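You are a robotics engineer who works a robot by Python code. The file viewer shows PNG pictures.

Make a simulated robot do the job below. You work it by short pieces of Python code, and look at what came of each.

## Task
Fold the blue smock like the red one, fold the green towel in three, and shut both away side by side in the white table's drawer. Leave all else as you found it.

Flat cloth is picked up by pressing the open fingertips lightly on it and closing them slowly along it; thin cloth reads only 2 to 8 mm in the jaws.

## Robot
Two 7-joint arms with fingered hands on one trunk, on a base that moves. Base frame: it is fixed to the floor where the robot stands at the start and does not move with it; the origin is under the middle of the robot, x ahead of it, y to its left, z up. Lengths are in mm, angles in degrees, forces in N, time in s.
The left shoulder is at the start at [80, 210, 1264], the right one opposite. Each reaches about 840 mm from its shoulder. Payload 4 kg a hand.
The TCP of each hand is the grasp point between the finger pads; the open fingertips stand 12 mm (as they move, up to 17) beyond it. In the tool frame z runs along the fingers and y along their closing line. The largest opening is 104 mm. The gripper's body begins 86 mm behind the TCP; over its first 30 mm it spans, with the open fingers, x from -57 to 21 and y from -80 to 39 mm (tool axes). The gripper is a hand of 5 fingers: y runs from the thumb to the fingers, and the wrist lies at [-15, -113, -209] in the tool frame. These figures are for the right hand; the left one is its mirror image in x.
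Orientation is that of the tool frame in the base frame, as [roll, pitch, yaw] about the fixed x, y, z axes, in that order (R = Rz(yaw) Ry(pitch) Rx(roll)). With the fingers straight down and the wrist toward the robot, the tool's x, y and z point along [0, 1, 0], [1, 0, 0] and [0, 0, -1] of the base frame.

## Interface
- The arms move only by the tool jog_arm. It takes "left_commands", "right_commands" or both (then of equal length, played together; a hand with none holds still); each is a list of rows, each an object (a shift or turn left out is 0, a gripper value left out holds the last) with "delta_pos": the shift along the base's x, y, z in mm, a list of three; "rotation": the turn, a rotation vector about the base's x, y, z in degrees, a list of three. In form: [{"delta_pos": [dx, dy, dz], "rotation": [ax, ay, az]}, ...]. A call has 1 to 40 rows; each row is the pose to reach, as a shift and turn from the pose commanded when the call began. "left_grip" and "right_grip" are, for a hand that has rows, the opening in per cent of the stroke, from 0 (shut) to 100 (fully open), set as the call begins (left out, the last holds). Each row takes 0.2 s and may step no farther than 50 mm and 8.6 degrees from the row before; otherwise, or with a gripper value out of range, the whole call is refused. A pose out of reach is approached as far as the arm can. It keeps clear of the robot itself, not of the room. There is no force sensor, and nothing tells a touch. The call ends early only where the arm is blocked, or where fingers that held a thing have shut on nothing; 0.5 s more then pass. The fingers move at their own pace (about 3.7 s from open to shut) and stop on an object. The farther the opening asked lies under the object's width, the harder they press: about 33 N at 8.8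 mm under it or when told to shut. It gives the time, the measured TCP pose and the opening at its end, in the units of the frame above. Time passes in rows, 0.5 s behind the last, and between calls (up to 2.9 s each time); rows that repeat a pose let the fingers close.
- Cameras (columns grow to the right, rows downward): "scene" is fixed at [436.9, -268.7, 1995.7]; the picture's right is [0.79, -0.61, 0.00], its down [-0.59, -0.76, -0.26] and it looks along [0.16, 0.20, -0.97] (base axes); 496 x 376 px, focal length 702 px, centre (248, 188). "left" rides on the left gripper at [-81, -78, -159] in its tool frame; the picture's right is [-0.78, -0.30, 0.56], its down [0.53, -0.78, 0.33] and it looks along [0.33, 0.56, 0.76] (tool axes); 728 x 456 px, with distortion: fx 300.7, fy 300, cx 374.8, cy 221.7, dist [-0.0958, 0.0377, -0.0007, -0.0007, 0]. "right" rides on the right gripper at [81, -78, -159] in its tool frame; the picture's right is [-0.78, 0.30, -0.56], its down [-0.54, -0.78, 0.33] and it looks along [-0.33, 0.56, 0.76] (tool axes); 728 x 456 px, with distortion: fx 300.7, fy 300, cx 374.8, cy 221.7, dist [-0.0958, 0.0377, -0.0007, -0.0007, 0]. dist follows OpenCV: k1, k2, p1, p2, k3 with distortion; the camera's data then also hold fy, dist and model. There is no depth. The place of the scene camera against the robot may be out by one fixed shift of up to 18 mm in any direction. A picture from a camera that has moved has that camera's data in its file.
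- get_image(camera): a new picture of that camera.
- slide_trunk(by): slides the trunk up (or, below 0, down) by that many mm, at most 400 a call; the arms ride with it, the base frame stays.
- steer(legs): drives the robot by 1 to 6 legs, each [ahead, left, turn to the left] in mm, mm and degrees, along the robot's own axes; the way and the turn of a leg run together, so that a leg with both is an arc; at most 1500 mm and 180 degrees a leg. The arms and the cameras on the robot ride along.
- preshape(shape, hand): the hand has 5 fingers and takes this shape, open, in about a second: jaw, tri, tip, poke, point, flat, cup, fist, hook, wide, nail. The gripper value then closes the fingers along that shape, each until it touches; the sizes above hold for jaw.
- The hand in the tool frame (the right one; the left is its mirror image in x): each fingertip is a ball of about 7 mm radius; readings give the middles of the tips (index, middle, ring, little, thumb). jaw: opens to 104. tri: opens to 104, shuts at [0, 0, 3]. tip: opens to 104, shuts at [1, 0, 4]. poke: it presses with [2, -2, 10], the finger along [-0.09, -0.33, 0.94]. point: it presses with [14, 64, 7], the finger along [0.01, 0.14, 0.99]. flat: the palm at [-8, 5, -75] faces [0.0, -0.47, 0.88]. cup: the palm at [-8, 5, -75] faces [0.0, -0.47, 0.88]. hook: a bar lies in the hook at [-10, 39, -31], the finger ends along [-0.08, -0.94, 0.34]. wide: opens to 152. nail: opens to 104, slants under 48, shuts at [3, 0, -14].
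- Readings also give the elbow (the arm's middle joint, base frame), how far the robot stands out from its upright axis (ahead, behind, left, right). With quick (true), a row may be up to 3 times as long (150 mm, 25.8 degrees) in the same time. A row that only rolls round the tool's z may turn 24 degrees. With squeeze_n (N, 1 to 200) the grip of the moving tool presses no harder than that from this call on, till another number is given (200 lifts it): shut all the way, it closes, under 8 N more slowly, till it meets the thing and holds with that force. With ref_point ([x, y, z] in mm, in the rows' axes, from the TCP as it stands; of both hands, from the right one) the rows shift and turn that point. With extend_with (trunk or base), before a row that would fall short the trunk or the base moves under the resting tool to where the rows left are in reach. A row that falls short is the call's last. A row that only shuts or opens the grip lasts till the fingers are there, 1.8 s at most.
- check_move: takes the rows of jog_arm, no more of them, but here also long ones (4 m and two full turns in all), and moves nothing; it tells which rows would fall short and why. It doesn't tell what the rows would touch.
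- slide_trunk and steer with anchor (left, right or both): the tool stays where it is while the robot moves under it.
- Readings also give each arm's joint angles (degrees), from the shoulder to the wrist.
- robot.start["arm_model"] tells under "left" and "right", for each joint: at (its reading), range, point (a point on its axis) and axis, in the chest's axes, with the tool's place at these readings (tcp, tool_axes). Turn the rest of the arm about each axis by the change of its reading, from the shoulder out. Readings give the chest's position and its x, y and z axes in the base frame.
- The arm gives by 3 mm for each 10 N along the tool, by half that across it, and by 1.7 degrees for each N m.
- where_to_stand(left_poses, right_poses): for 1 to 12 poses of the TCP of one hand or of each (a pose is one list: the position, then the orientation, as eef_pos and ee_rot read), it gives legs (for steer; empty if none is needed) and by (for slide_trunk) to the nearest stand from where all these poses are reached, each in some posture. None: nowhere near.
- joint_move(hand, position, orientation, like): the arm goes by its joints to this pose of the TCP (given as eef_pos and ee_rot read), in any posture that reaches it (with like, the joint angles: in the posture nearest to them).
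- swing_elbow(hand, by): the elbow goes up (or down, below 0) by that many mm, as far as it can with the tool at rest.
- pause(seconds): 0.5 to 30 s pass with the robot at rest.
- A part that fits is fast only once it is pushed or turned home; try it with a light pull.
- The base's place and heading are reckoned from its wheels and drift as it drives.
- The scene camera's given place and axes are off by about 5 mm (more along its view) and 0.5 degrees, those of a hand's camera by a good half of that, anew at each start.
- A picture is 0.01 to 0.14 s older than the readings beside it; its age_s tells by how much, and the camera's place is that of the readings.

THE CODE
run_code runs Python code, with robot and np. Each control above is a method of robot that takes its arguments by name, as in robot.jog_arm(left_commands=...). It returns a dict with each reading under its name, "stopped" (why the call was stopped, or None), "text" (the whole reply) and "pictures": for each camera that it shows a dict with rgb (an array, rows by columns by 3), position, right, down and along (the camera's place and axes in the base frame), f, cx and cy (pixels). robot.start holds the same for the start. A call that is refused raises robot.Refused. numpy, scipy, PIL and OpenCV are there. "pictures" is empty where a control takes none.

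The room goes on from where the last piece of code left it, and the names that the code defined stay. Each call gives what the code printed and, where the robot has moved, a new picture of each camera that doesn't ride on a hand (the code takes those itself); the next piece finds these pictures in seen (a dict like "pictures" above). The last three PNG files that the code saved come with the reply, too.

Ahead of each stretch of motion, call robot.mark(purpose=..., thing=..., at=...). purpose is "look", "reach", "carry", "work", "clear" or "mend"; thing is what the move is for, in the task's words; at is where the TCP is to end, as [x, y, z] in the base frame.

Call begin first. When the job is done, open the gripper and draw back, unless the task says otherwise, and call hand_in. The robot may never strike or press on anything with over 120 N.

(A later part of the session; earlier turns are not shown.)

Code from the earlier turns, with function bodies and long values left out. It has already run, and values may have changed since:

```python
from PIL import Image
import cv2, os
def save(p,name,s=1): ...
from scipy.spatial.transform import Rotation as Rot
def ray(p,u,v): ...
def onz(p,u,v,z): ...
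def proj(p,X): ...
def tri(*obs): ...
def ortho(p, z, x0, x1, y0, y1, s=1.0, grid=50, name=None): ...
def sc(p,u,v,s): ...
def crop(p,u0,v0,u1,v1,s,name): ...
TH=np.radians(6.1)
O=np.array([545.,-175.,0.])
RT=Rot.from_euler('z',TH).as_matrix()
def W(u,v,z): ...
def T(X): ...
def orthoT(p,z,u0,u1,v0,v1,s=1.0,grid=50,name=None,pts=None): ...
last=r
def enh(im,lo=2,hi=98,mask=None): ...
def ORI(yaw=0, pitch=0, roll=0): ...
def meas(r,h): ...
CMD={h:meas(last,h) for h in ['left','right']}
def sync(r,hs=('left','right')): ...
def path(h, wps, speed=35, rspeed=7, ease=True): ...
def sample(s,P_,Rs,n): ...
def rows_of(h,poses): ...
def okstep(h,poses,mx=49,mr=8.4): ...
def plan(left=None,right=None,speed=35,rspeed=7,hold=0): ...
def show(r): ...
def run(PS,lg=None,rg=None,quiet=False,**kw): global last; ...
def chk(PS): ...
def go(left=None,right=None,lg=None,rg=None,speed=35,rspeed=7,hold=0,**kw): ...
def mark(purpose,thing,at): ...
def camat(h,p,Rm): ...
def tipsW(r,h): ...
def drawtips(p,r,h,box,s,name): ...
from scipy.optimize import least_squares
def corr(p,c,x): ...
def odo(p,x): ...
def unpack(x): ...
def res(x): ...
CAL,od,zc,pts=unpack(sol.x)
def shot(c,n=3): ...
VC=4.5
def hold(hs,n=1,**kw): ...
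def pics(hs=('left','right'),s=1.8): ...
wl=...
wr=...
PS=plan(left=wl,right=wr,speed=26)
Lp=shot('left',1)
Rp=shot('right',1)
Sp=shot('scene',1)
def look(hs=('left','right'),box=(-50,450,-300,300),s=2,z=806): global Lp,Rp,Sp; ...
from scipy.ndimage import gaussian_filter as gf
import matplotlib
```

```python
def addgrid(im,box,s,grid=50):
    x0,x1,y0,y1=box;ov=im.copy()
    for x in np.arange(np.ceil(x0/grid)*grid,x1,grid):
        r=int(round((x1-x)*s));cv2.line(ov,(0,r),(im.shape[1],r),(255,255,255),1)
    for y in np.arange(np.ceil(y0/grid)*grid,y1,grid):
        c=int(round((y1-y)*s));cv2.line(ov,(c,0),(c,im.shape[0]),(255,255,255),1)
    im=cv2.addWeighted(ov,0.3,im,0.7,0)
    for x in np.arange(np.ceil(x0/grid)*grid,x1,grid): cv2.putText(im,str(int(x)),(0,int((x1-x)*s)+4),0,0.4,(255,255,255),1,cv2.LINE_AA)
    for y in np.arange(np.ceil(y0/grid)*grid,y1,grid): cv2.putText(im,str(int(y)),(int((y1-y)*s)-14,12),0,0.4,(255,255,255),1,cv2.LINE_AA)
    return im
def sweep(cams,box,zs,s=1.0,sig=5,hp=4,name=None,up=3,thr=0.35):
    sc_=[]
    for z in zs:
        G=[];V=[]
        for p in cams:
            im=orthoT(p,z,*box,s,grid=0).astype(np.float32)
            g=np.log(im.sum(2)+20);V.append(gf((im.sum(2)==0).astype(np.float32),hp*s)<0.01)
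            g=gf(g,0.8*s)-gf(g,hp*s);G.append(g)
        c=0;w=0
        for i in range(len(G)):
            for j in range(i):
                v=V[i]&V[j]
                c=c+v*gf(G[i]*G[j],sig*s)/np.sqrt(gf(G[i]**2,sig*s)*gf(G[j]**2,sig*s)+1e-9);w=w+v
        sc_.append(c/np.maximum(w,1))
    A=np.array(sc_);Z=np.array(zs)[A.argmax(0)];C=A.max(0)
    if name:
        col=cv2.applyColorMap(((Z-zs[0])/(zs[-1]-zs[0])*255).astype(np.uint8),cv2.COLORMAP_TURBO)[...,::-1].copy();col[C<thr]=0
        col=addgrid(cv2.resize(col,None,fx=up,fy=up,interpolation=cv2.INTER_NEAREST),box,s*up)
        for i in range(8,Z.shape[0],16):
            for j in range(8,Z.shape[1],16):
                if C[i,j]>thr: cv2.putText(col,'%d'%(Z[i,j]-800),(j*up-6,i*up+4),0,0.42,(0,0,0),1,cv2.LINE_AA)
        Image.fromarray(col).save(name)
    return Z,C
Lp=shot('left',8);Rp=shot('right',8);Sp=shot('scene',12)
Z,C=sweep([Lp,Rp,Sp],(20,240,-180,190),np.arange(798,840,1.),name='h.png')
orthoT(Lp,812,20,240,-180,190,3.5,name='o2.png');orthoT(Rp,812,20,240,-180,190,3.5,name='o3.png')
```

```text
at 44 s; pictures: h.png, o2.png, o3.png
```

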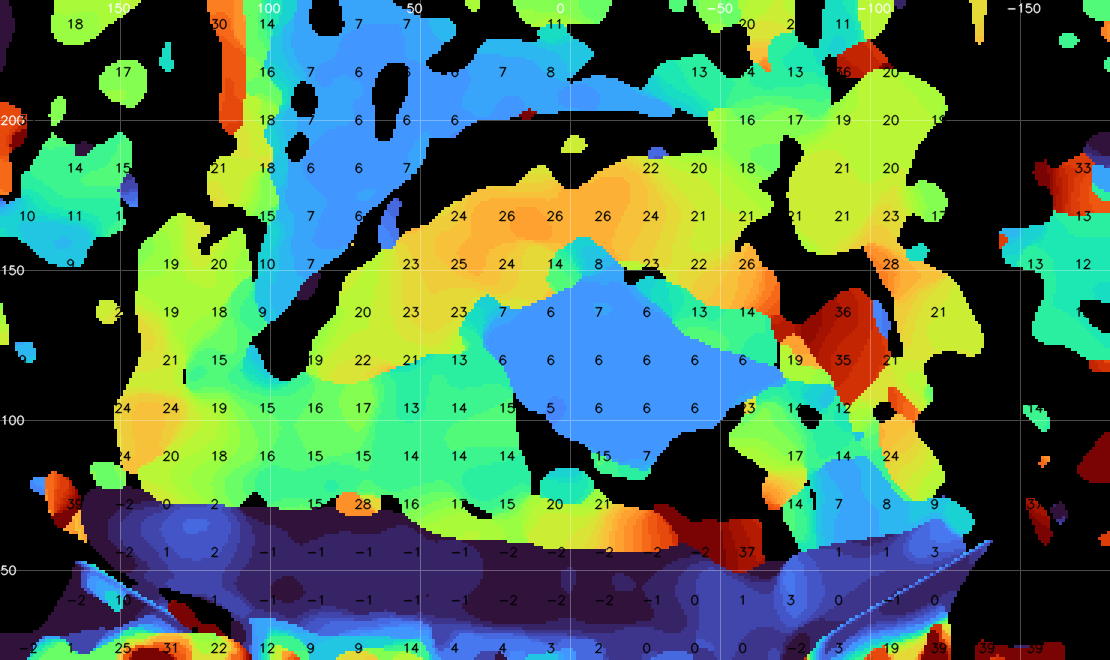

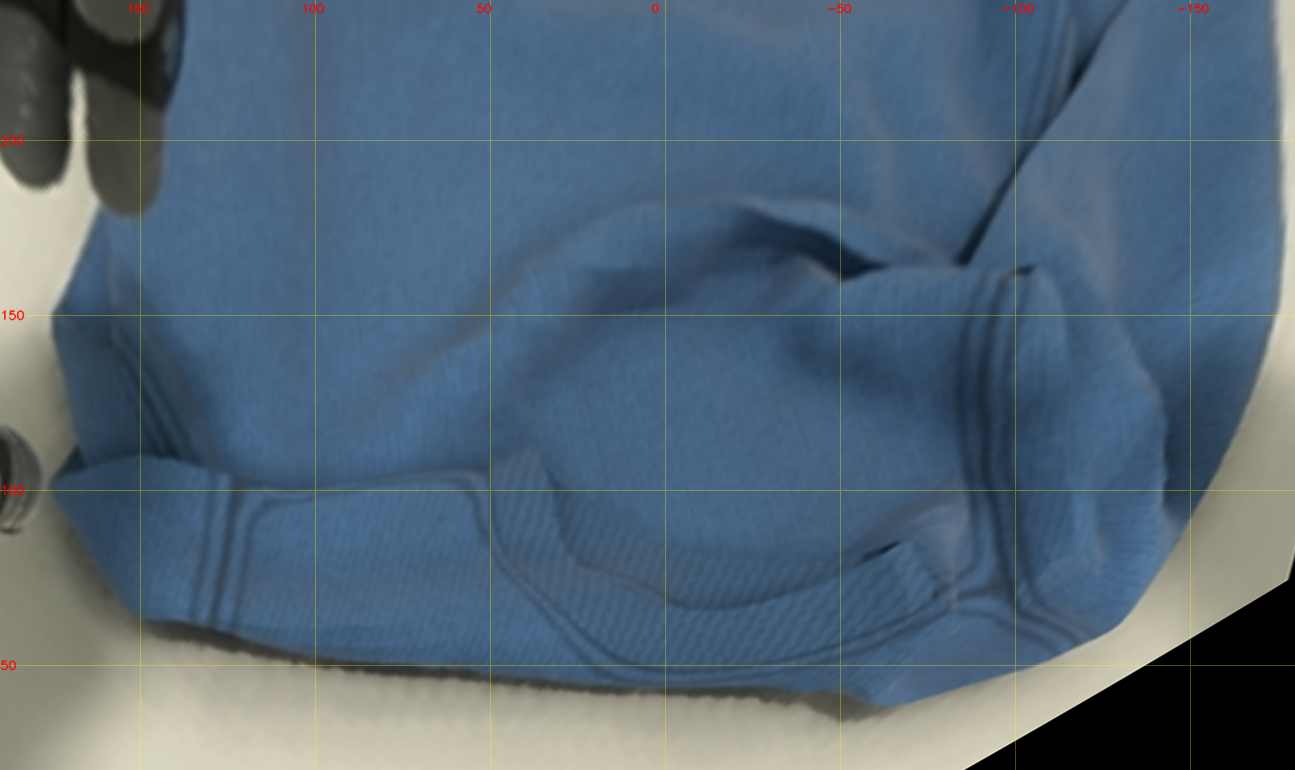

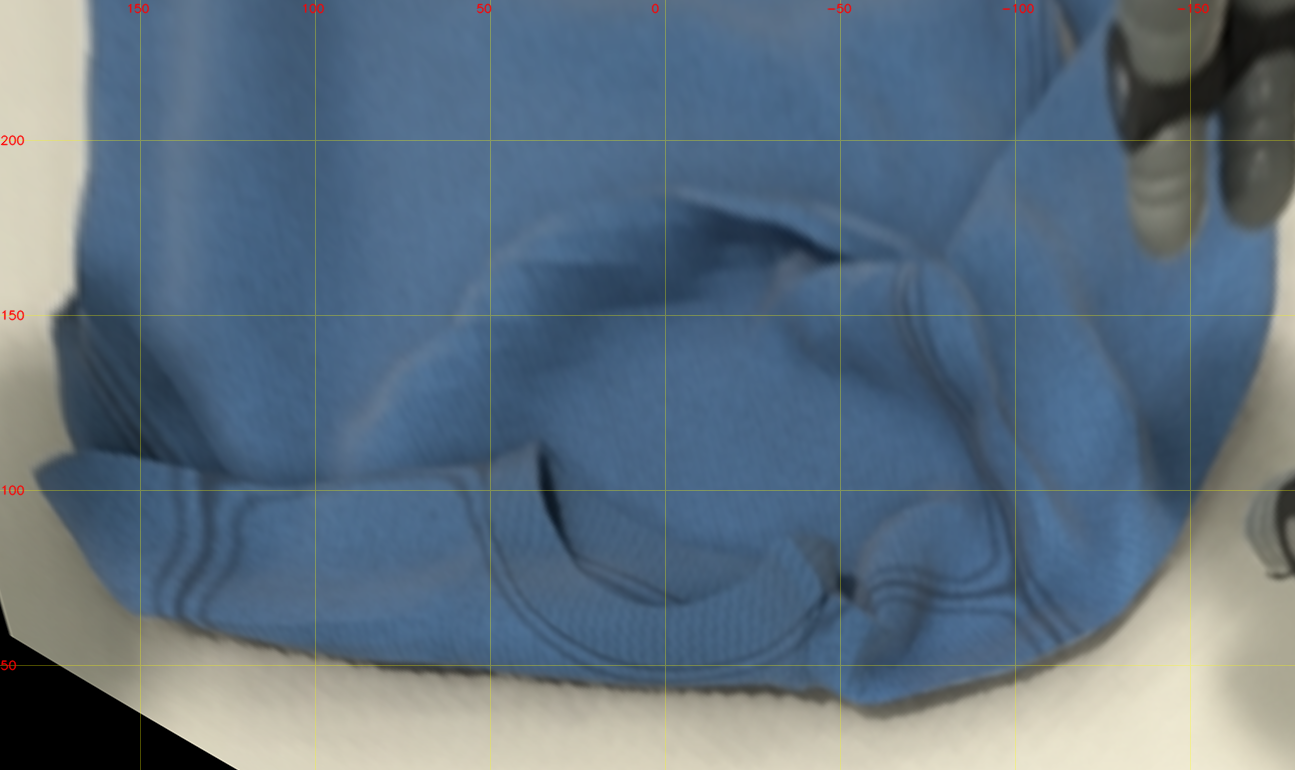

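```python
AM=robot.start['arm_model']
def fk(h,q,full=False):
    m=AM[h];Rm=np.eye(3);t=np.zeros(3);pts=[]
    for i in range(7):
        a=np.array(m['axis'][i]);a=a/np.linalg.norm(a);p=np.array(m['point'][i])
        Ri=Rot.from_rotvec(a*np.radians(q[i]-m['at'][i])).as_matrix()
        pts.append(Rm@p+t)
        t=Rm@(p-Ri@p)+t;Rm=Rm@Ri
    out=Rm@np.array(m['tcp'])+t,Rm@np.array(m['tool_axes']).T
    return out+(pts,) if full else out
def chestT(r=None):
    r=r or last; return T(r['chest position']),RT.T@np.array(r['chest axes']).T
def fkT(h,q,ch=None):
    c,A=ch or chestT();p,Rm,pts=fk(h,q,True);return c+A@p,A@Rm,[c+A@x for x in pts]
def ik(h,p,Rm,q0=None,ch=None,elb=None):
    rg=np.array(AM[h]['range']);mid=rg.mean(1);hw=(rg[:,1]-rg[:,0])/2
    q0=np.array(q0 if q0 is not None else last[h+'_joint angles'],float)
    def f(q):
        a,B,pts=fkT(h,q,ch)
        o=[a-p,3*Rot.from_matrix(B@Rm.T).as_rotvec(degrees=True),1.0*((q-mid)/hw)**3]
        if elb is not None: o.append(0.01*(pts[3]-np.array(elb)))
        return np.concatenate(o)
    s=least_squares(f,np.clip(q0,rg[:,0]+2,rg[:,1]-2),bounds=(rg[:,0]+1,rg[:,1]-1))
    a,B,pts=fkT(h,s.x,ch);return s.x,np.linalg.norm(s.fun[:6]),pts[3]
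for h in ['left','right']: print(fkT(h,last[h+'_joint angles'])[0],meas(last,h)[0])
for q0 in [last['right_joint angles'],[0,-10,0,120,0,-70,0],[50,0,-60,120,20,-80,0]]:
    print(ik('right',np.array([71,-85,860.]),ORI(15,0),q0))
    print(ik('right',np.array([0,-90,830.]),ORI(15,45),q0))
chk(plan(left=[((90,108,850),ORI(-10,0)),((90,108,819),None),((60,108,880),ORI(-10,25)),((5,104,830),ORI(-10,50))],right=[((71,-85,850),ORI(15,0)),((71,-85,815),None),((50,-85,880),ORI(15,25)),((0,-90,830),ORI(15,50))]))
```

```text
[ 72.5 155.2 901.5] [ 73.9 154.8 900.7]
[  62.3 -143.6  901.8] [  63.9 -144.2  901.2]
(array([  4.5, -12.2, -23. , 115.8,  -6.2, -67.5,   2.2]), np.float64(0.0010450725545443301), array([-308.1, -211.2,  974.7]))
(array([  49.1,  -52.4,   -7.8,   96.6,  103.7,  -58.6, -138.9]), np.float64(0.007135768491580645), array([-393. ,  -23.1, 1096.7]))
(array([  4.5, -12.2, -23. , 115.8,  -6.2, -67.5,   2.2]), np.float64(0.0010450750317616906), array([-308.1, -211.2,  974.7]))
(array([-43.3, -42.1,  -5.5,  96.6,  53.8,  42.3, -44.5]), np.float64(0.0017804799097864582), array([-381.6, -359.6, 1055. ]))
(array([  4.5, -12.2, -23. , 115.8,  -6.2, -67.5,   2.2]), np.float64(0.001045076950413801), array([-308.1, -211.2,  974.7]))
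(array([  49.1,  -52.4,   -7.8,   96.6,  103.7,  -58.6, -138.9]), np.float64(0.007136123121809272), array([-393. ,  -23.1, 1096.7]))
11 rows: right hand would fall short: row 5, 7 (row 5: the arm would meet the robot's body; short by 19.0 mm and 6.0 degrees; another posture of the arm reaches the last pose; with extend_with the robot looks for a place from which the rows are in reach)
left fingertips at the last pose, as now bent (base frame): [[557.0, -78.0, 849.0], [558.0, -61.0, 848.0], [557.0, -44.0, 851.0], [550.0, -28.0, 861.0], [522.0, -69.0, 807.0]]
right fingertips at the last pose, as now bent (base frame): [[570.0, -251.0, 849.0], [576.0, -267.0, 849.0], [579.0, -283.0, 851.0], [577.0, -300.0, 861.0], [538.0, -269.0, 807.0]]
at 44 s; pictures: scene
```

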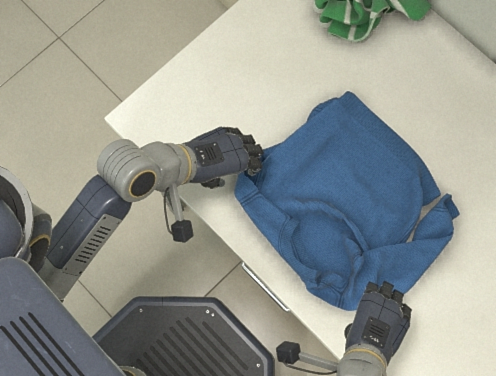

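```python
mark('mend','blue smock',(71,-85,865))
r=robot.steer(legs=[[-80,0,0]],anchor='both');last=r;show(r);print(r['robot x, y, heading']);sync(r)
def jmove(h,p,Rm,like=None):
    global last
    kw={} if like is None else dict(like=[float(x) for x in like])
    r=robot.joint_move(hand=h,position=[float(x) for x in W(*p)],orientation=[float(x) for x in Rot.from_matrix(RT@Rm).as_euler('xyz',degrees=True)],**kw)
    last=r;CMD[h]=(np.array(p,float),Rm);show(r);return r
q,e,el=ik('right',np.array([71,-100,890.]),ORI(15,0),[0,-10,0,120,0,-70,0],elb=(-330,-300,1000));print(q,e,el)
q0=np.array(last['right_joint angles'])
for a in np.linspace(0,1,7): print(fkT('right',q0+(q-q0)*a)[0],fkT('right',q0+(q-q0)*a)[2][3])
```

```text
t 46.2 stopped None
 left [ 74.1 154.4 899.9] err [-0.9 -0.1 -0.1] rerr 0.3 w 39.1 q [ 12  -2 -10 112  18 -67 -24] elb [-336.  206.  965.]
 right [  63.9 -145.   900.8] err [-1.1  0.5  0.8] rerr 0.0 w 39.1 q [ 96 -34 -71 114   6 -72 -57] elb [-308.  -38. 1019.]  chest [-384.9   -0.9 1263.9]
[158.8, -218.9, 6.5]
[ 49.9  15.7 -73.1 107.1   7.6 -74.9  13.3] 0.011164078750983741 [-271.6 -280.3  973.8]
[  62.7 -144.7  901.7] [-307.7  -36.1 1018.9]
[  49.4 -134.5  886.1] [-329.7  -75.1  996.5]
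[  41.4 -128.6  875.5] [-340.8 -119.   979.7]
[  39.7 -124.7  870.2] [-340.2 -164.7  968.9]
[  44.5 -120.3  870.7] [-327.8 -208.8  964.3]
[  55.4 -112.8  877.1] [-304.3 -248.3  965.9]
[  71. -100.  890.] [-271.6 -280.3  973.8]
at 46 s; pictures: scene
```

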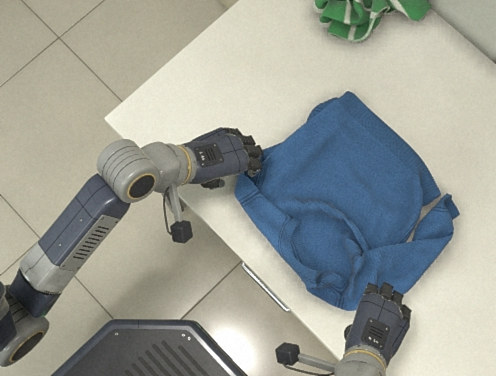

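```python
def camT(p):
    q=dict(p);q['position']=T(p['position'])
    for k in ['right','down','along']: q[k]=RT.T@np.array(p[k])
    return q
def camW(p):
    q=dict(p);q['position']=W(*p['position'])
    for k in ['right','down','along']: q[k]=RT@np.array(p[k])
    return q
SCT=camT(Sp); RpT=camT(Rp); LpT=camT(Lp)
def shot(c,n=1):
    ps=[robot.get_image(camera=c)['pictures'][c] for i in range(n)]
    rgb=np.mean([q['rgb'].astype(float) for q in ps],0).round().astype(np.uint8)
    p=camW(SCT) if c=='scene' else corr(ps[-1],c,CAL[c])
    p['rgb']=rgb;return p
def shift(pa,pb,z,box,s=2):
    A=[]
    for p in (pa,pb):
        g=np.log(orthoT(p,z,*box,s,grid=0).astype(np.float32).sum(2)+20);A.append(gf(g,1.5)-gf(g,12))
    m=12*s;res=cv2.matchTemplate(A[0],A[1][m:-m,m:-m],cv2.TM_CCOEFF_NORMED);_,v,_,loc=cv2.minMaxLoc(res)
    return np.array([-(loc[1]-m)/s,-(loc[0]-m)/s]),round(v,2)   # where a sees it minus where b sees it
Ln=shot('left',4);Rn=shot('right',4)
print(shift(Ln,camW(LpT),812,(40,200,-100,140)),shift(Rn,camW(RpT),812,(40,200,-100,140)))
mark('mend','blue smock',(71,-100,890))
r=jmove('right',(71,-100,890),ORI(15,0),q)
```

```text
(array([1. , 0.5]), 0.98) (array([1., 0.]), 0.98)
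t 48.5 stopped None
 left [ 73.7 153.9 900.1] err [-0.5 -0.5  0.2] rerr 0.0 w 39.1 q [ 12  -2 -10 112  18 -66 -24] elb [-337.  206.  965.]
 right [ 71.2 -99.9 890.7] err [0.2 0.1 0.7] rerr 0.1 w 39.1 q [ 48  14 -70 107   7 -75  12] elb [-275. -271.  971.]  chest [-385.    -1.6 1264.3]
at 49 s; pictures: scene
```

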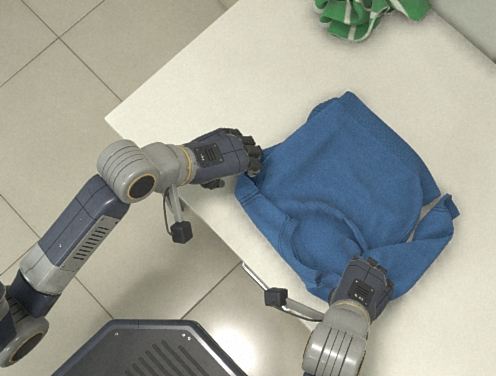

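```python
def rereg(du,dv,dyaw=0,about=(0,0)):
    global O,TH,RT
    Wc={h:(W(*CMD[h][0]),RT@CMD[h][1]) for h in CMD}
    c=W(about[0]+du,about[1]+dv,0);TH+=np.radians(dyaw);RT=Rot.from_euler('z',TH).as_matrix();O=c-RT@np.array([about[0],about[1],0.])
    for h in CMD: CMD[h]=(T(Wc[h][0]),RT.T@Wc[h][1])
rereg(1,0.3)
mark('mend','blue smock',(91,106,818))
PS=plan(left=[((89,112,858),ORI(-10,0)),((91,106,818),None,9)],right=[((71,-87,853),ORI(12,0)),((72,-85,814),None,9)],speed=25)
run(PS,lg=26,rg=28)
Lp=shot('left',1);Rp=shot('right',1);crop(Lp,280,170,480,350,5,'c1.png');crop(Rp,260,170,460,350,5,'c2.png')
```

```text
t 50.6 stopped None
 left [ 90.1 105.4 818.2] err [-0.9 -0.6  0.2] rerr 0.2 w 27.9 q [  3   5 -17  94  -2 -62   5] elb [-305.  215.  964.]
 right [ 72.  -84.7 814.3] err [0.  0.3 0.3] rerr 0.2 w 28.8 q [ 48   5 -70  96  -3 -61  12] elb [-308. -239.  965.]  chest [-386.2   -1.8 1264.4]
at 51 s; pictures: scene, c1.png, c2.png
```

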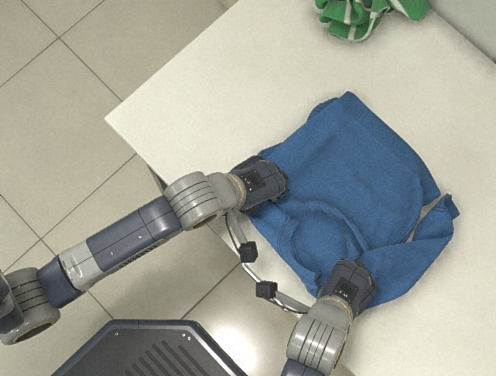

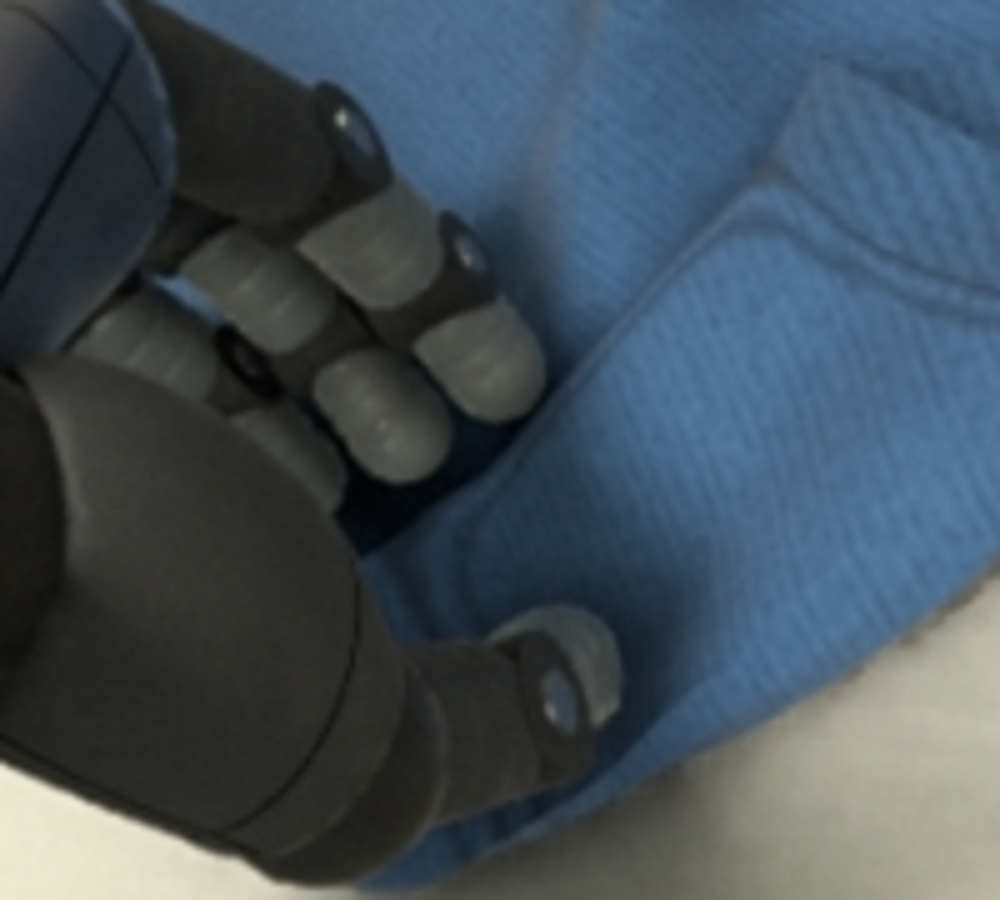

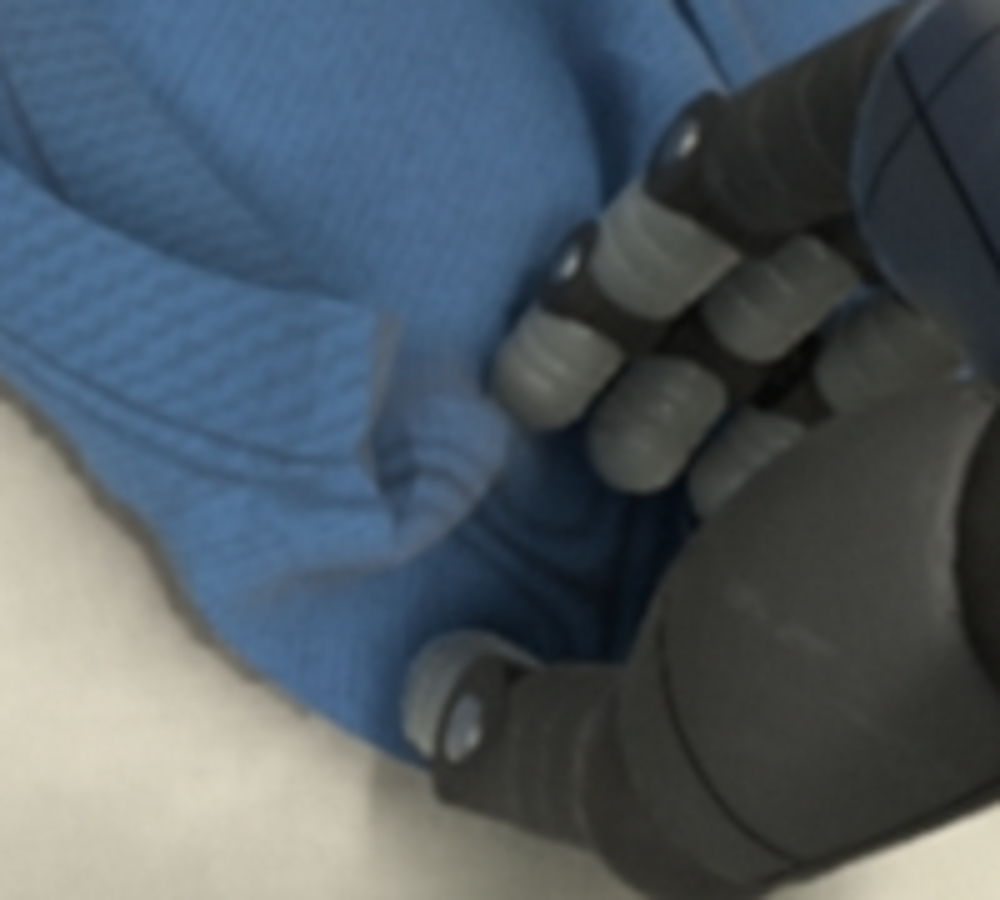

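```python
hold(['left','right'],1,lg=0,rg=0,squeeze_n=7)
print(last['left_fingertips'],last['right_fingertips'])
mark('mend','blue smock',(65,104,865))
go(left=[((65,104,865),ORI(-10,15))],right=[((52,-82,862),ORI(12,15))],speed=18)
print(last['left_fingertips'],last['right_fingertips'])
look()
```

```text
t 52.8 stopped None
 left [ 90.3 105.5 818.5] err [-0.7 -0.5  0.5] rerr 0.2 w 0.0 q [  3   5 -17  94  -2 -62   5] elb [-305.  215.  964.]
 right [ 72.  -84.7 814.6] err [0.  0.3 0.6] rerr 0.2 w 0.0 q [ 48   5 -70  96  -3 -62  12] elb [-307. -239.  965.]  chest [-386.2   -1.8 1264.3]
[[-6.8, 2.0, 4.3], [10.8, 1.9, 5.5], [28.1, 0.3, -0.1], [43.3, 1.9, -11.6], [-0.1, -8.0, 4.3]] [[6.8, 2.3, 3.6], [-11.9, 0.3, 4.6], [-26.6, 0.8, 1.1], [-43.1, 2.1, -11.9], [-1.0, -3.2, 3.0]]
t 54.6 stopped None
 left [ 63.9 103.8 864.7] err [-1.1 -0.2 -0.3] rerr 0.4 w 0.0 q [  3 -11 -17 109  -6 -46   3] elb [-384.  210.  973.]
 right [ 52.5 -82.  862.3] err [ 0.5 -0.   0.3] rerr 0.4 w 0.0 q [ 48 -22 -53 109  -5 -44 -16] elb [-402. -129.  991.]  chest [-386.8   -1.5 1264.1]
[[-6.8, 2.0, 4.3], [10.8, 1.9, 5.5], [28.1, 0.3, -0.1], [43.3, 1.9, -11.6], [-0.1, -8.0, 4.3]] [[5.5, 3.9, 4.4], [-10.4, 3.1, 3.8], [-27.0, 3.6, 0.1], [-41.7, 6.3, -12.2], [-0.9, -4.6, 3.0]]
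at 57 s; pictures: scene, left.png, right.png, o1.png
```

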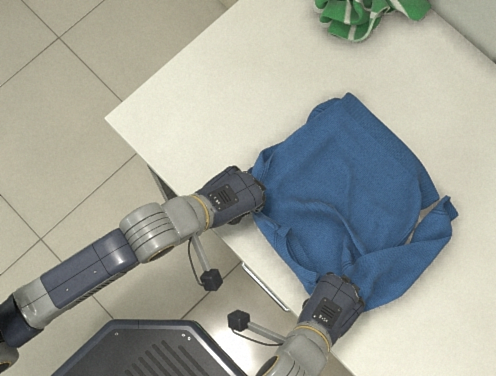

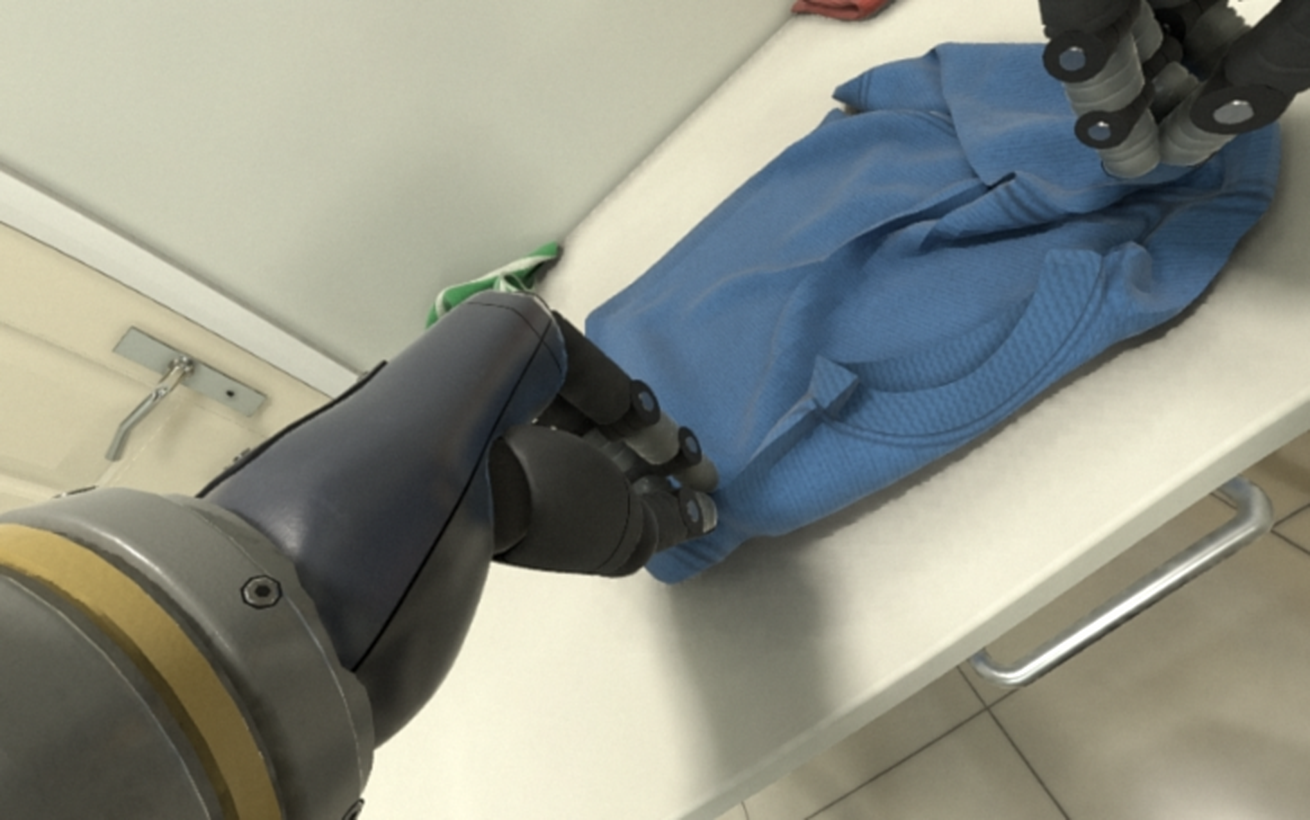

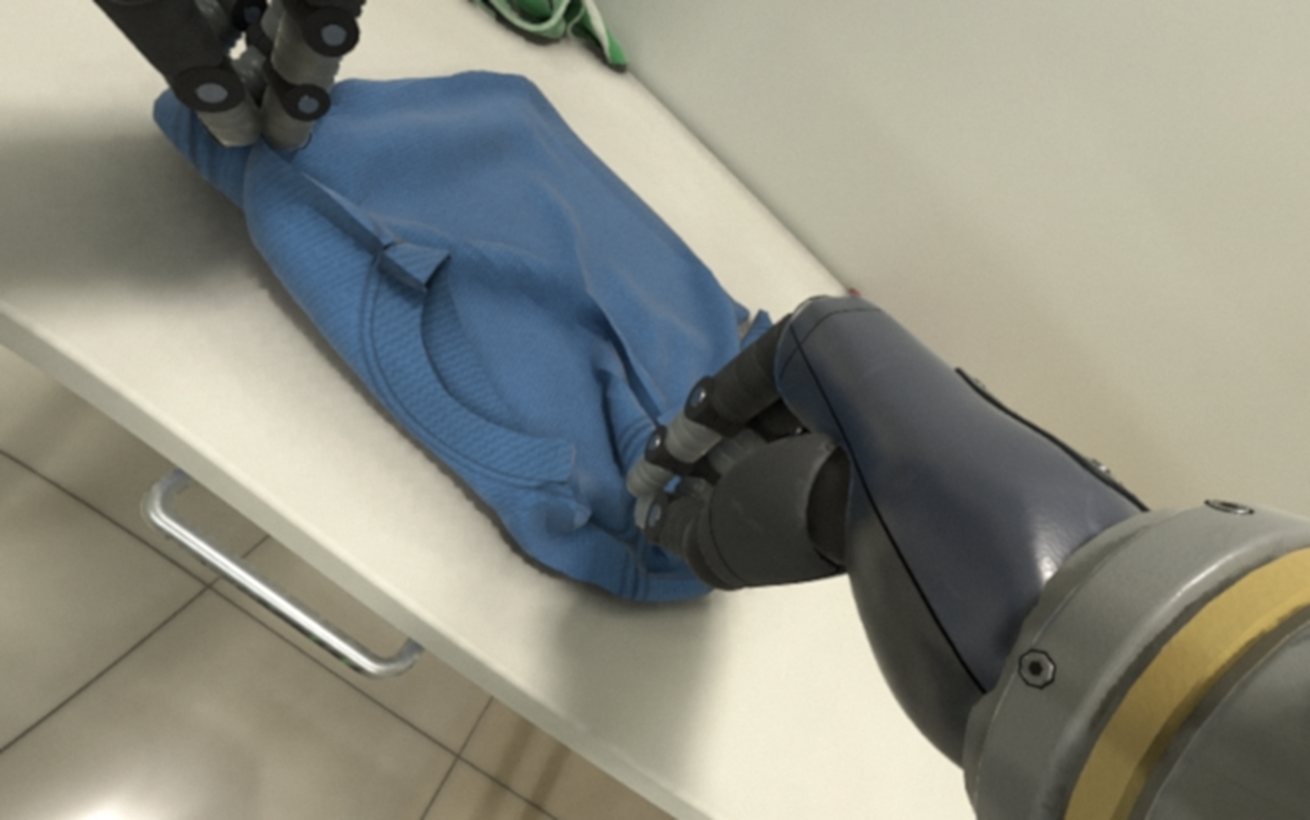

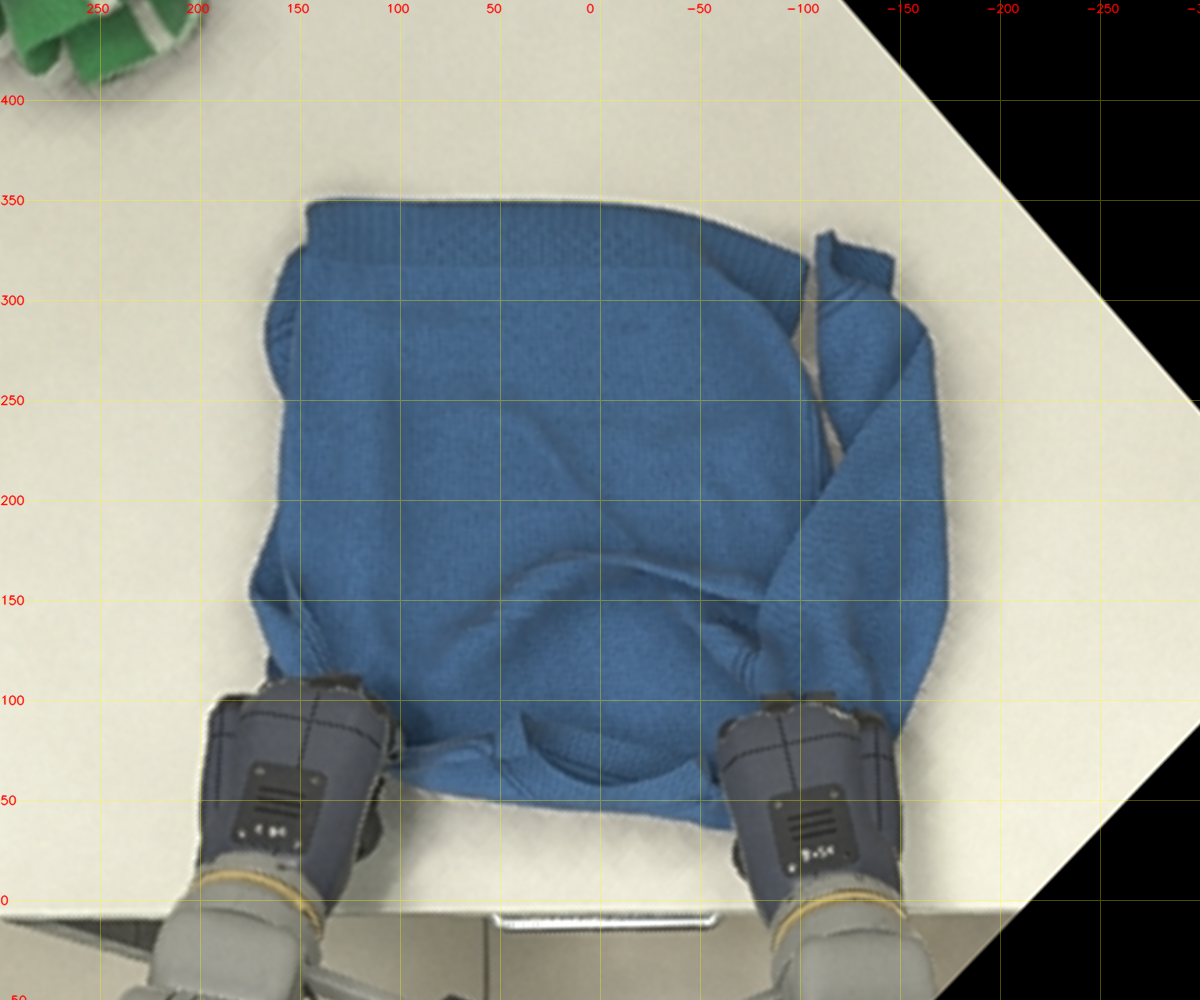

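```python
Lp=shot('left',8);Rp=shot('right',8)
Z,C=sweep([Lp,Rp],(20,150,-150,20),np.arange(798,840,1.),s=2,sig=3.5,hp=3,name='h.png')
orthoT(Lp,812,20,150,-150,20,6,grid=10,name='o2.png');orthoT(Rp,812,20,150,-150,20,6,grid=10,name='o3.png')
```

```text
at 57 s; pictures: h.png, o2.png, o3.png
```

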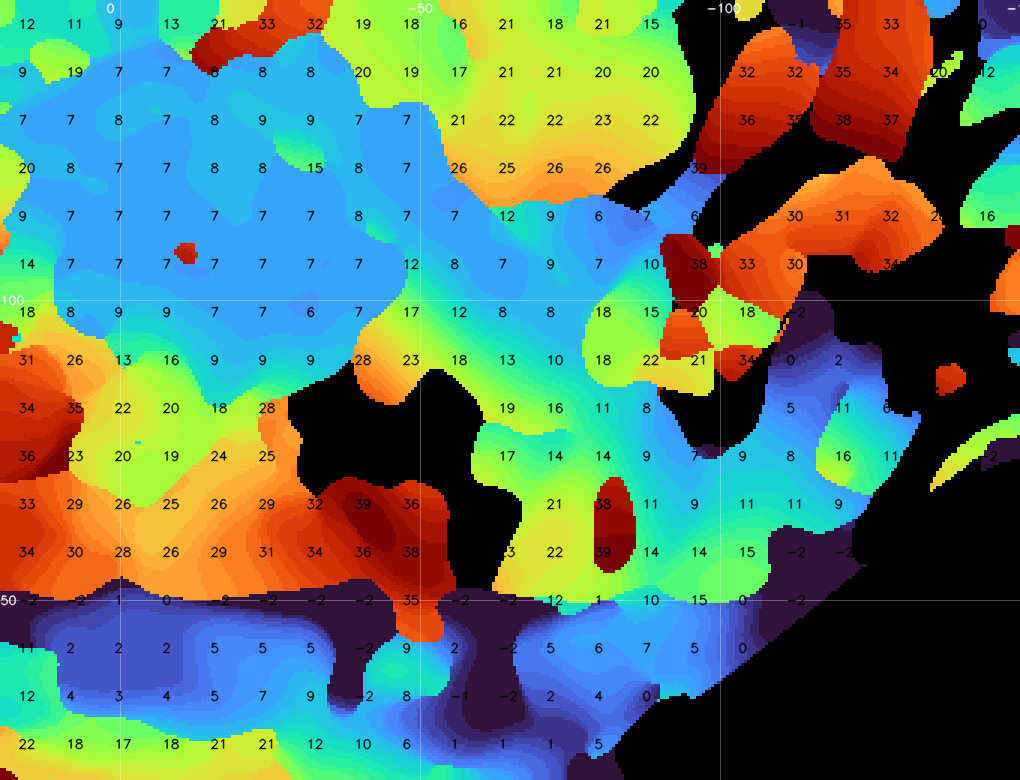

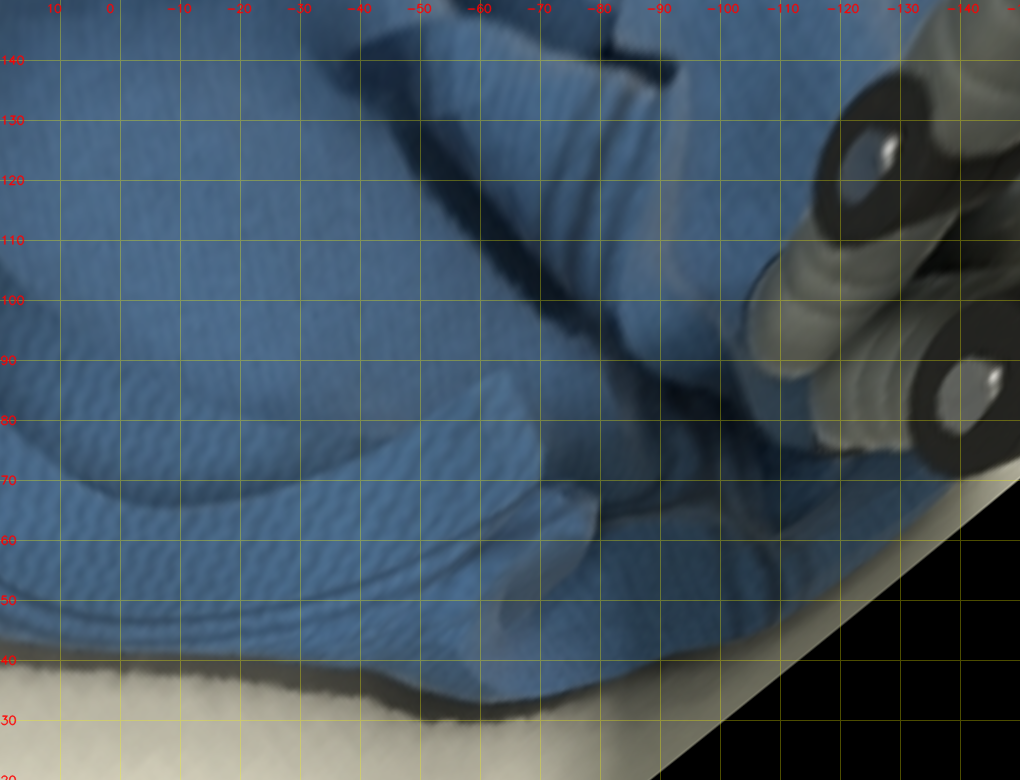

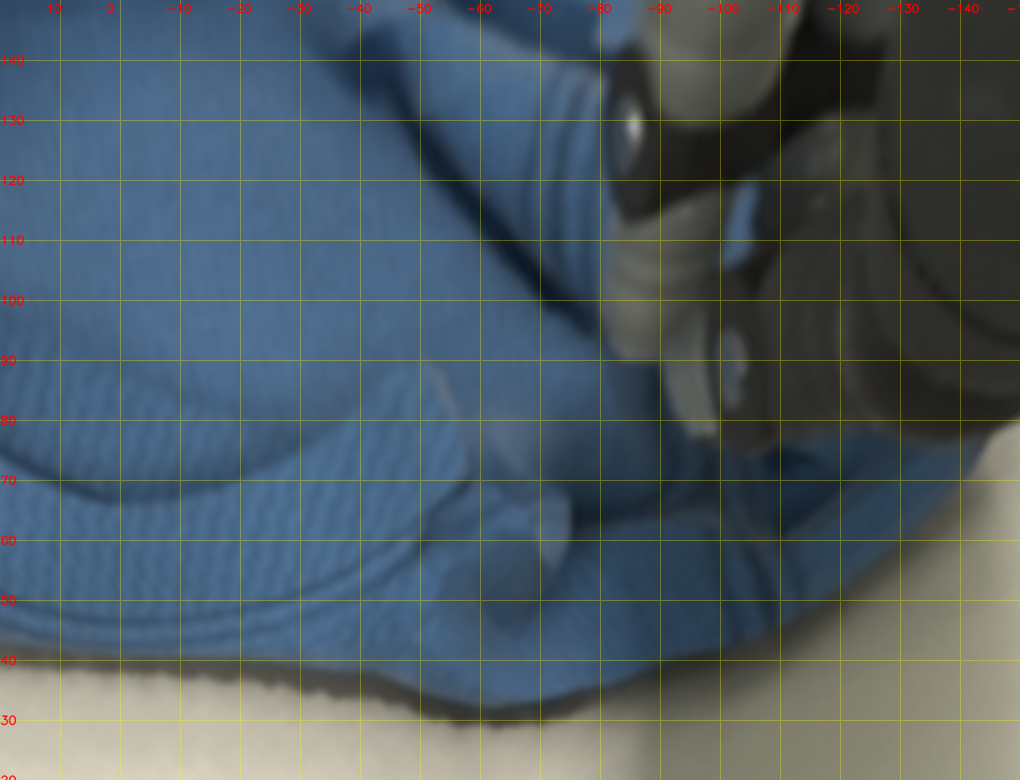

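```python
def triO(items,z):
    obs=[]
    for p,(u,v) in items:
        uv=proj(p,W(u,v,z))[0];obs.append((p,uv[0],uv[1]))
    X,e=tri(*obs);return T(X),e
for a,b in [((88,-64),(88,-51)),((70,-70),(70,-58)),((65,-79),(65,-75)),((65,-98),(65,-98)),((67,-10),(67,0))]:
    print(triO([(Lp,a),(Rp,b)],812))
```

```text
(array([ 65.1, -47.9, 838.3]), [0.6, 0.6])
(array([ 51. , -54.2, 836.5]), [0.5, 0.5])
(array([ 58.3, -72.8, 820.9]), [0.2, 0.2])
(array([ 65., -98., 812.]), [0.0, 0.0])
(array([ 50.9,  -3.3, 833.2]), [0.5, 0.5])
at 57 s; pictures: none, as the robot has not moved
```

```python
mark('mend','blue smock',(53,-56,832))
PS=plan(right=[((53,-62,868),ORI(28,5),7),((53,-56,832),None,10)],rspeed=4)
chk(PS);run(PS,rg=36)
Lp=shot('left',1);Rp=shot('right',1);crop(Rp,260,170,460,350,5,'c2.png');save(Lp,'left.png',1.8)
```

```text
9 rows: every row is in reach
right fingertips at the last pose, as now bent (base frame): [[605.0, -217.0, 828.0], [614.0, -232.0, 828.0], [622.0, -245.0, 832.0], [632.0, -257.0, 844.0], [601.0, -228.0, 830.0]]
t 59.5 stopped None
 left [ 63.8 103.5 865.1] err [-1.2 -0.5  0.1] rerr 0.4 w 0.0 q [  3 -11 -17 109  -6 -46   3] elb [-384.  211.  973.]
 right [ 53.1 -55.6 831.9] err [ 0.1  0.4 -0.1] rerr 0.3 w 37.8 q [ 48  -4 -62 101   7 -58 -16] elb [-342. -199.  966.]  chest [-386.6   -1.5 1264.1]
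at 60 s; pictures: scene, c2.png, left.png
```

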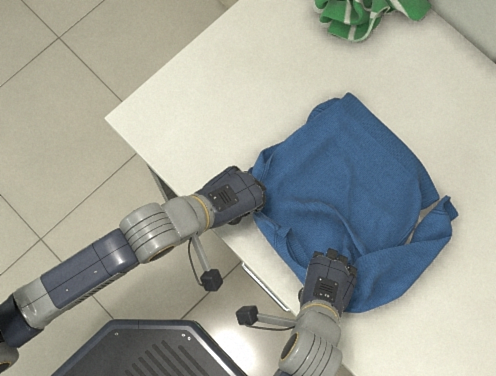

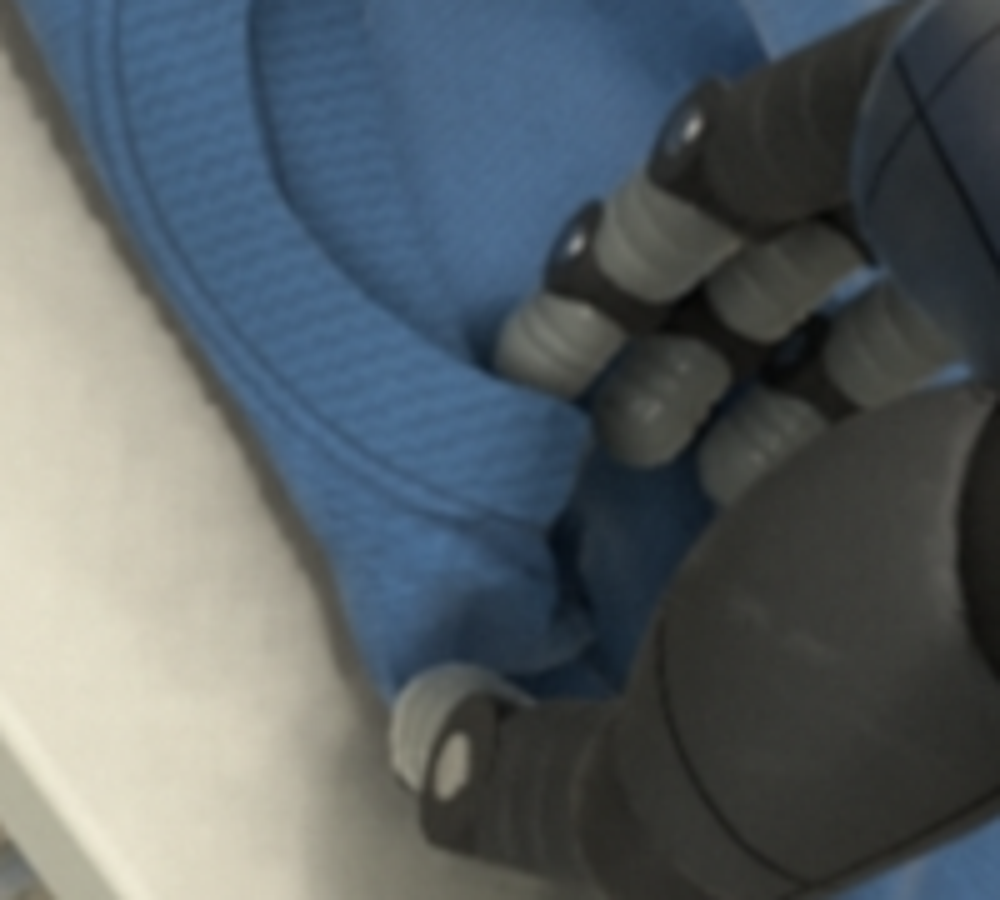

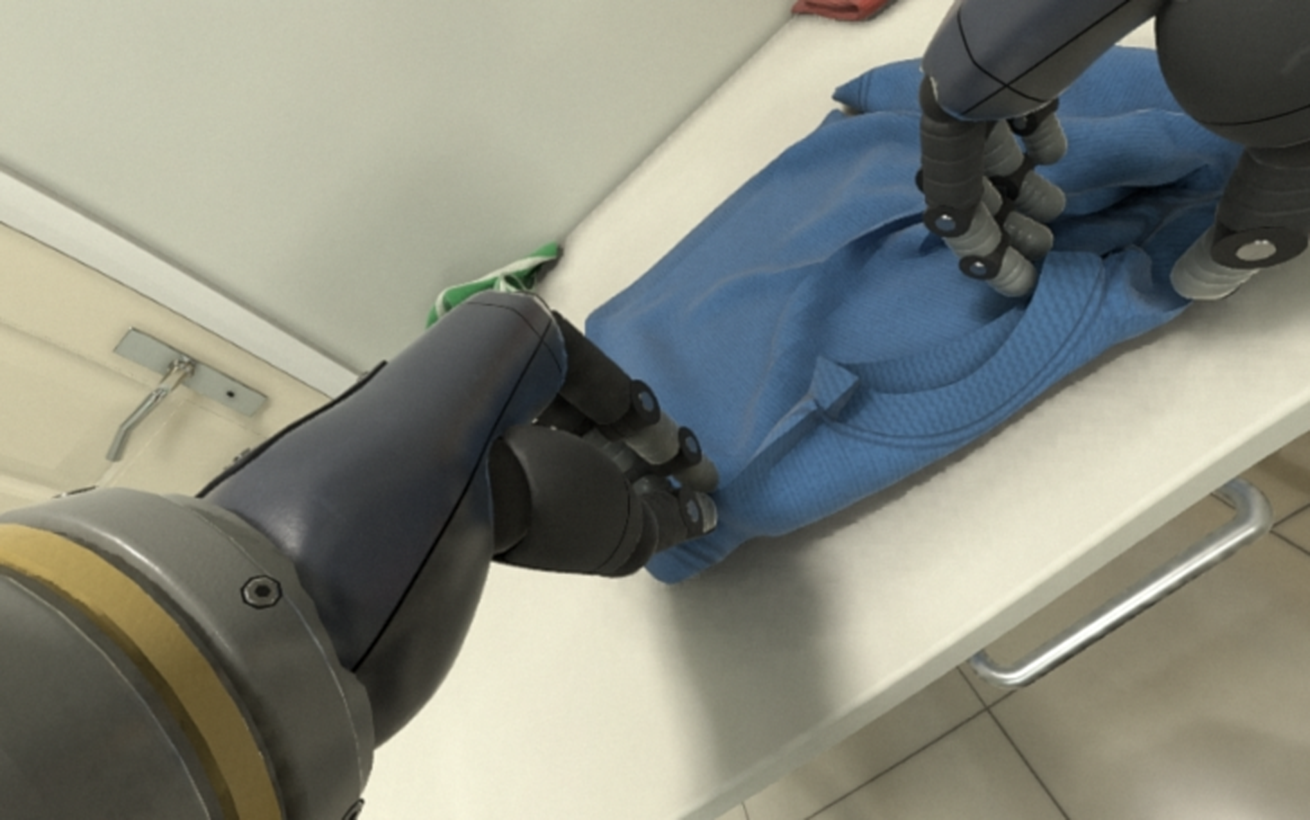

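```python
def gap(h):
    t=np.array(last[h+'_fingertips']);return round((t[0,1]+t[1,1])/2-t[4,1],1)
hold(['right'],1,rg=0,squeeze_n=7,quiet=True);print(gap('left'),gap('right'))
mark('mend','blue smock',(-12,104,838))
PS=plan(left=[((45,105,880),ORI(-15,22)),((5,106,858),ORI(-20,35)),((-12,106,838),ORI(-20,40))],right=[((35,-54,880),ORI(28,20)),((-12,-52,860),ORI(28,35)),((-28,-52,838),ORI(28,40))],speed=16)
c=chk(PS)
if 'every row is in reach' in c['text']:
    run(PS);print(gap('left'),gap('right'));look()
```

```text
10.0 12.6
9 rows: every row is in reach
left fingertips at the last pose, as now bent (base frame): [[525.0, -79.0, 837.0], [529.0, -61.0, 836.0], [529.0, -43.0, 838.0], [526.0, -27.0, 849.0], [519.0, -70.0, 830.0]]
right fingertips at the last pose, as now bent (base frame): [[524.0, -221.0, 837.0], [533.0, -236.0, 836.0], [540.0, -252.0, 837.0], [543.0, -268.0, 848.0], [520.0, -233.0, 829.0]]
t 66.2 stopped None
 left [-12.8 105.4 838.3] err [-0.8 -0.6  0.3] rerr 0.2 w 0.0 q [-37 -36  10 101  34  14 -25] elb [-466.  322. 1034.]
 right [-28.4 -51.8 838.2] err [-0.4  0.2  0.2] rerr 0.1 w 0.0 q [-49 -35   9 100  53  16 -44] elb [-432. -353. 1030.]  chest [-387.5   -1.7 1264.3]
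10.0 12.7
at 66 s; pictures: scene, left.png, right.png, o1.png
```

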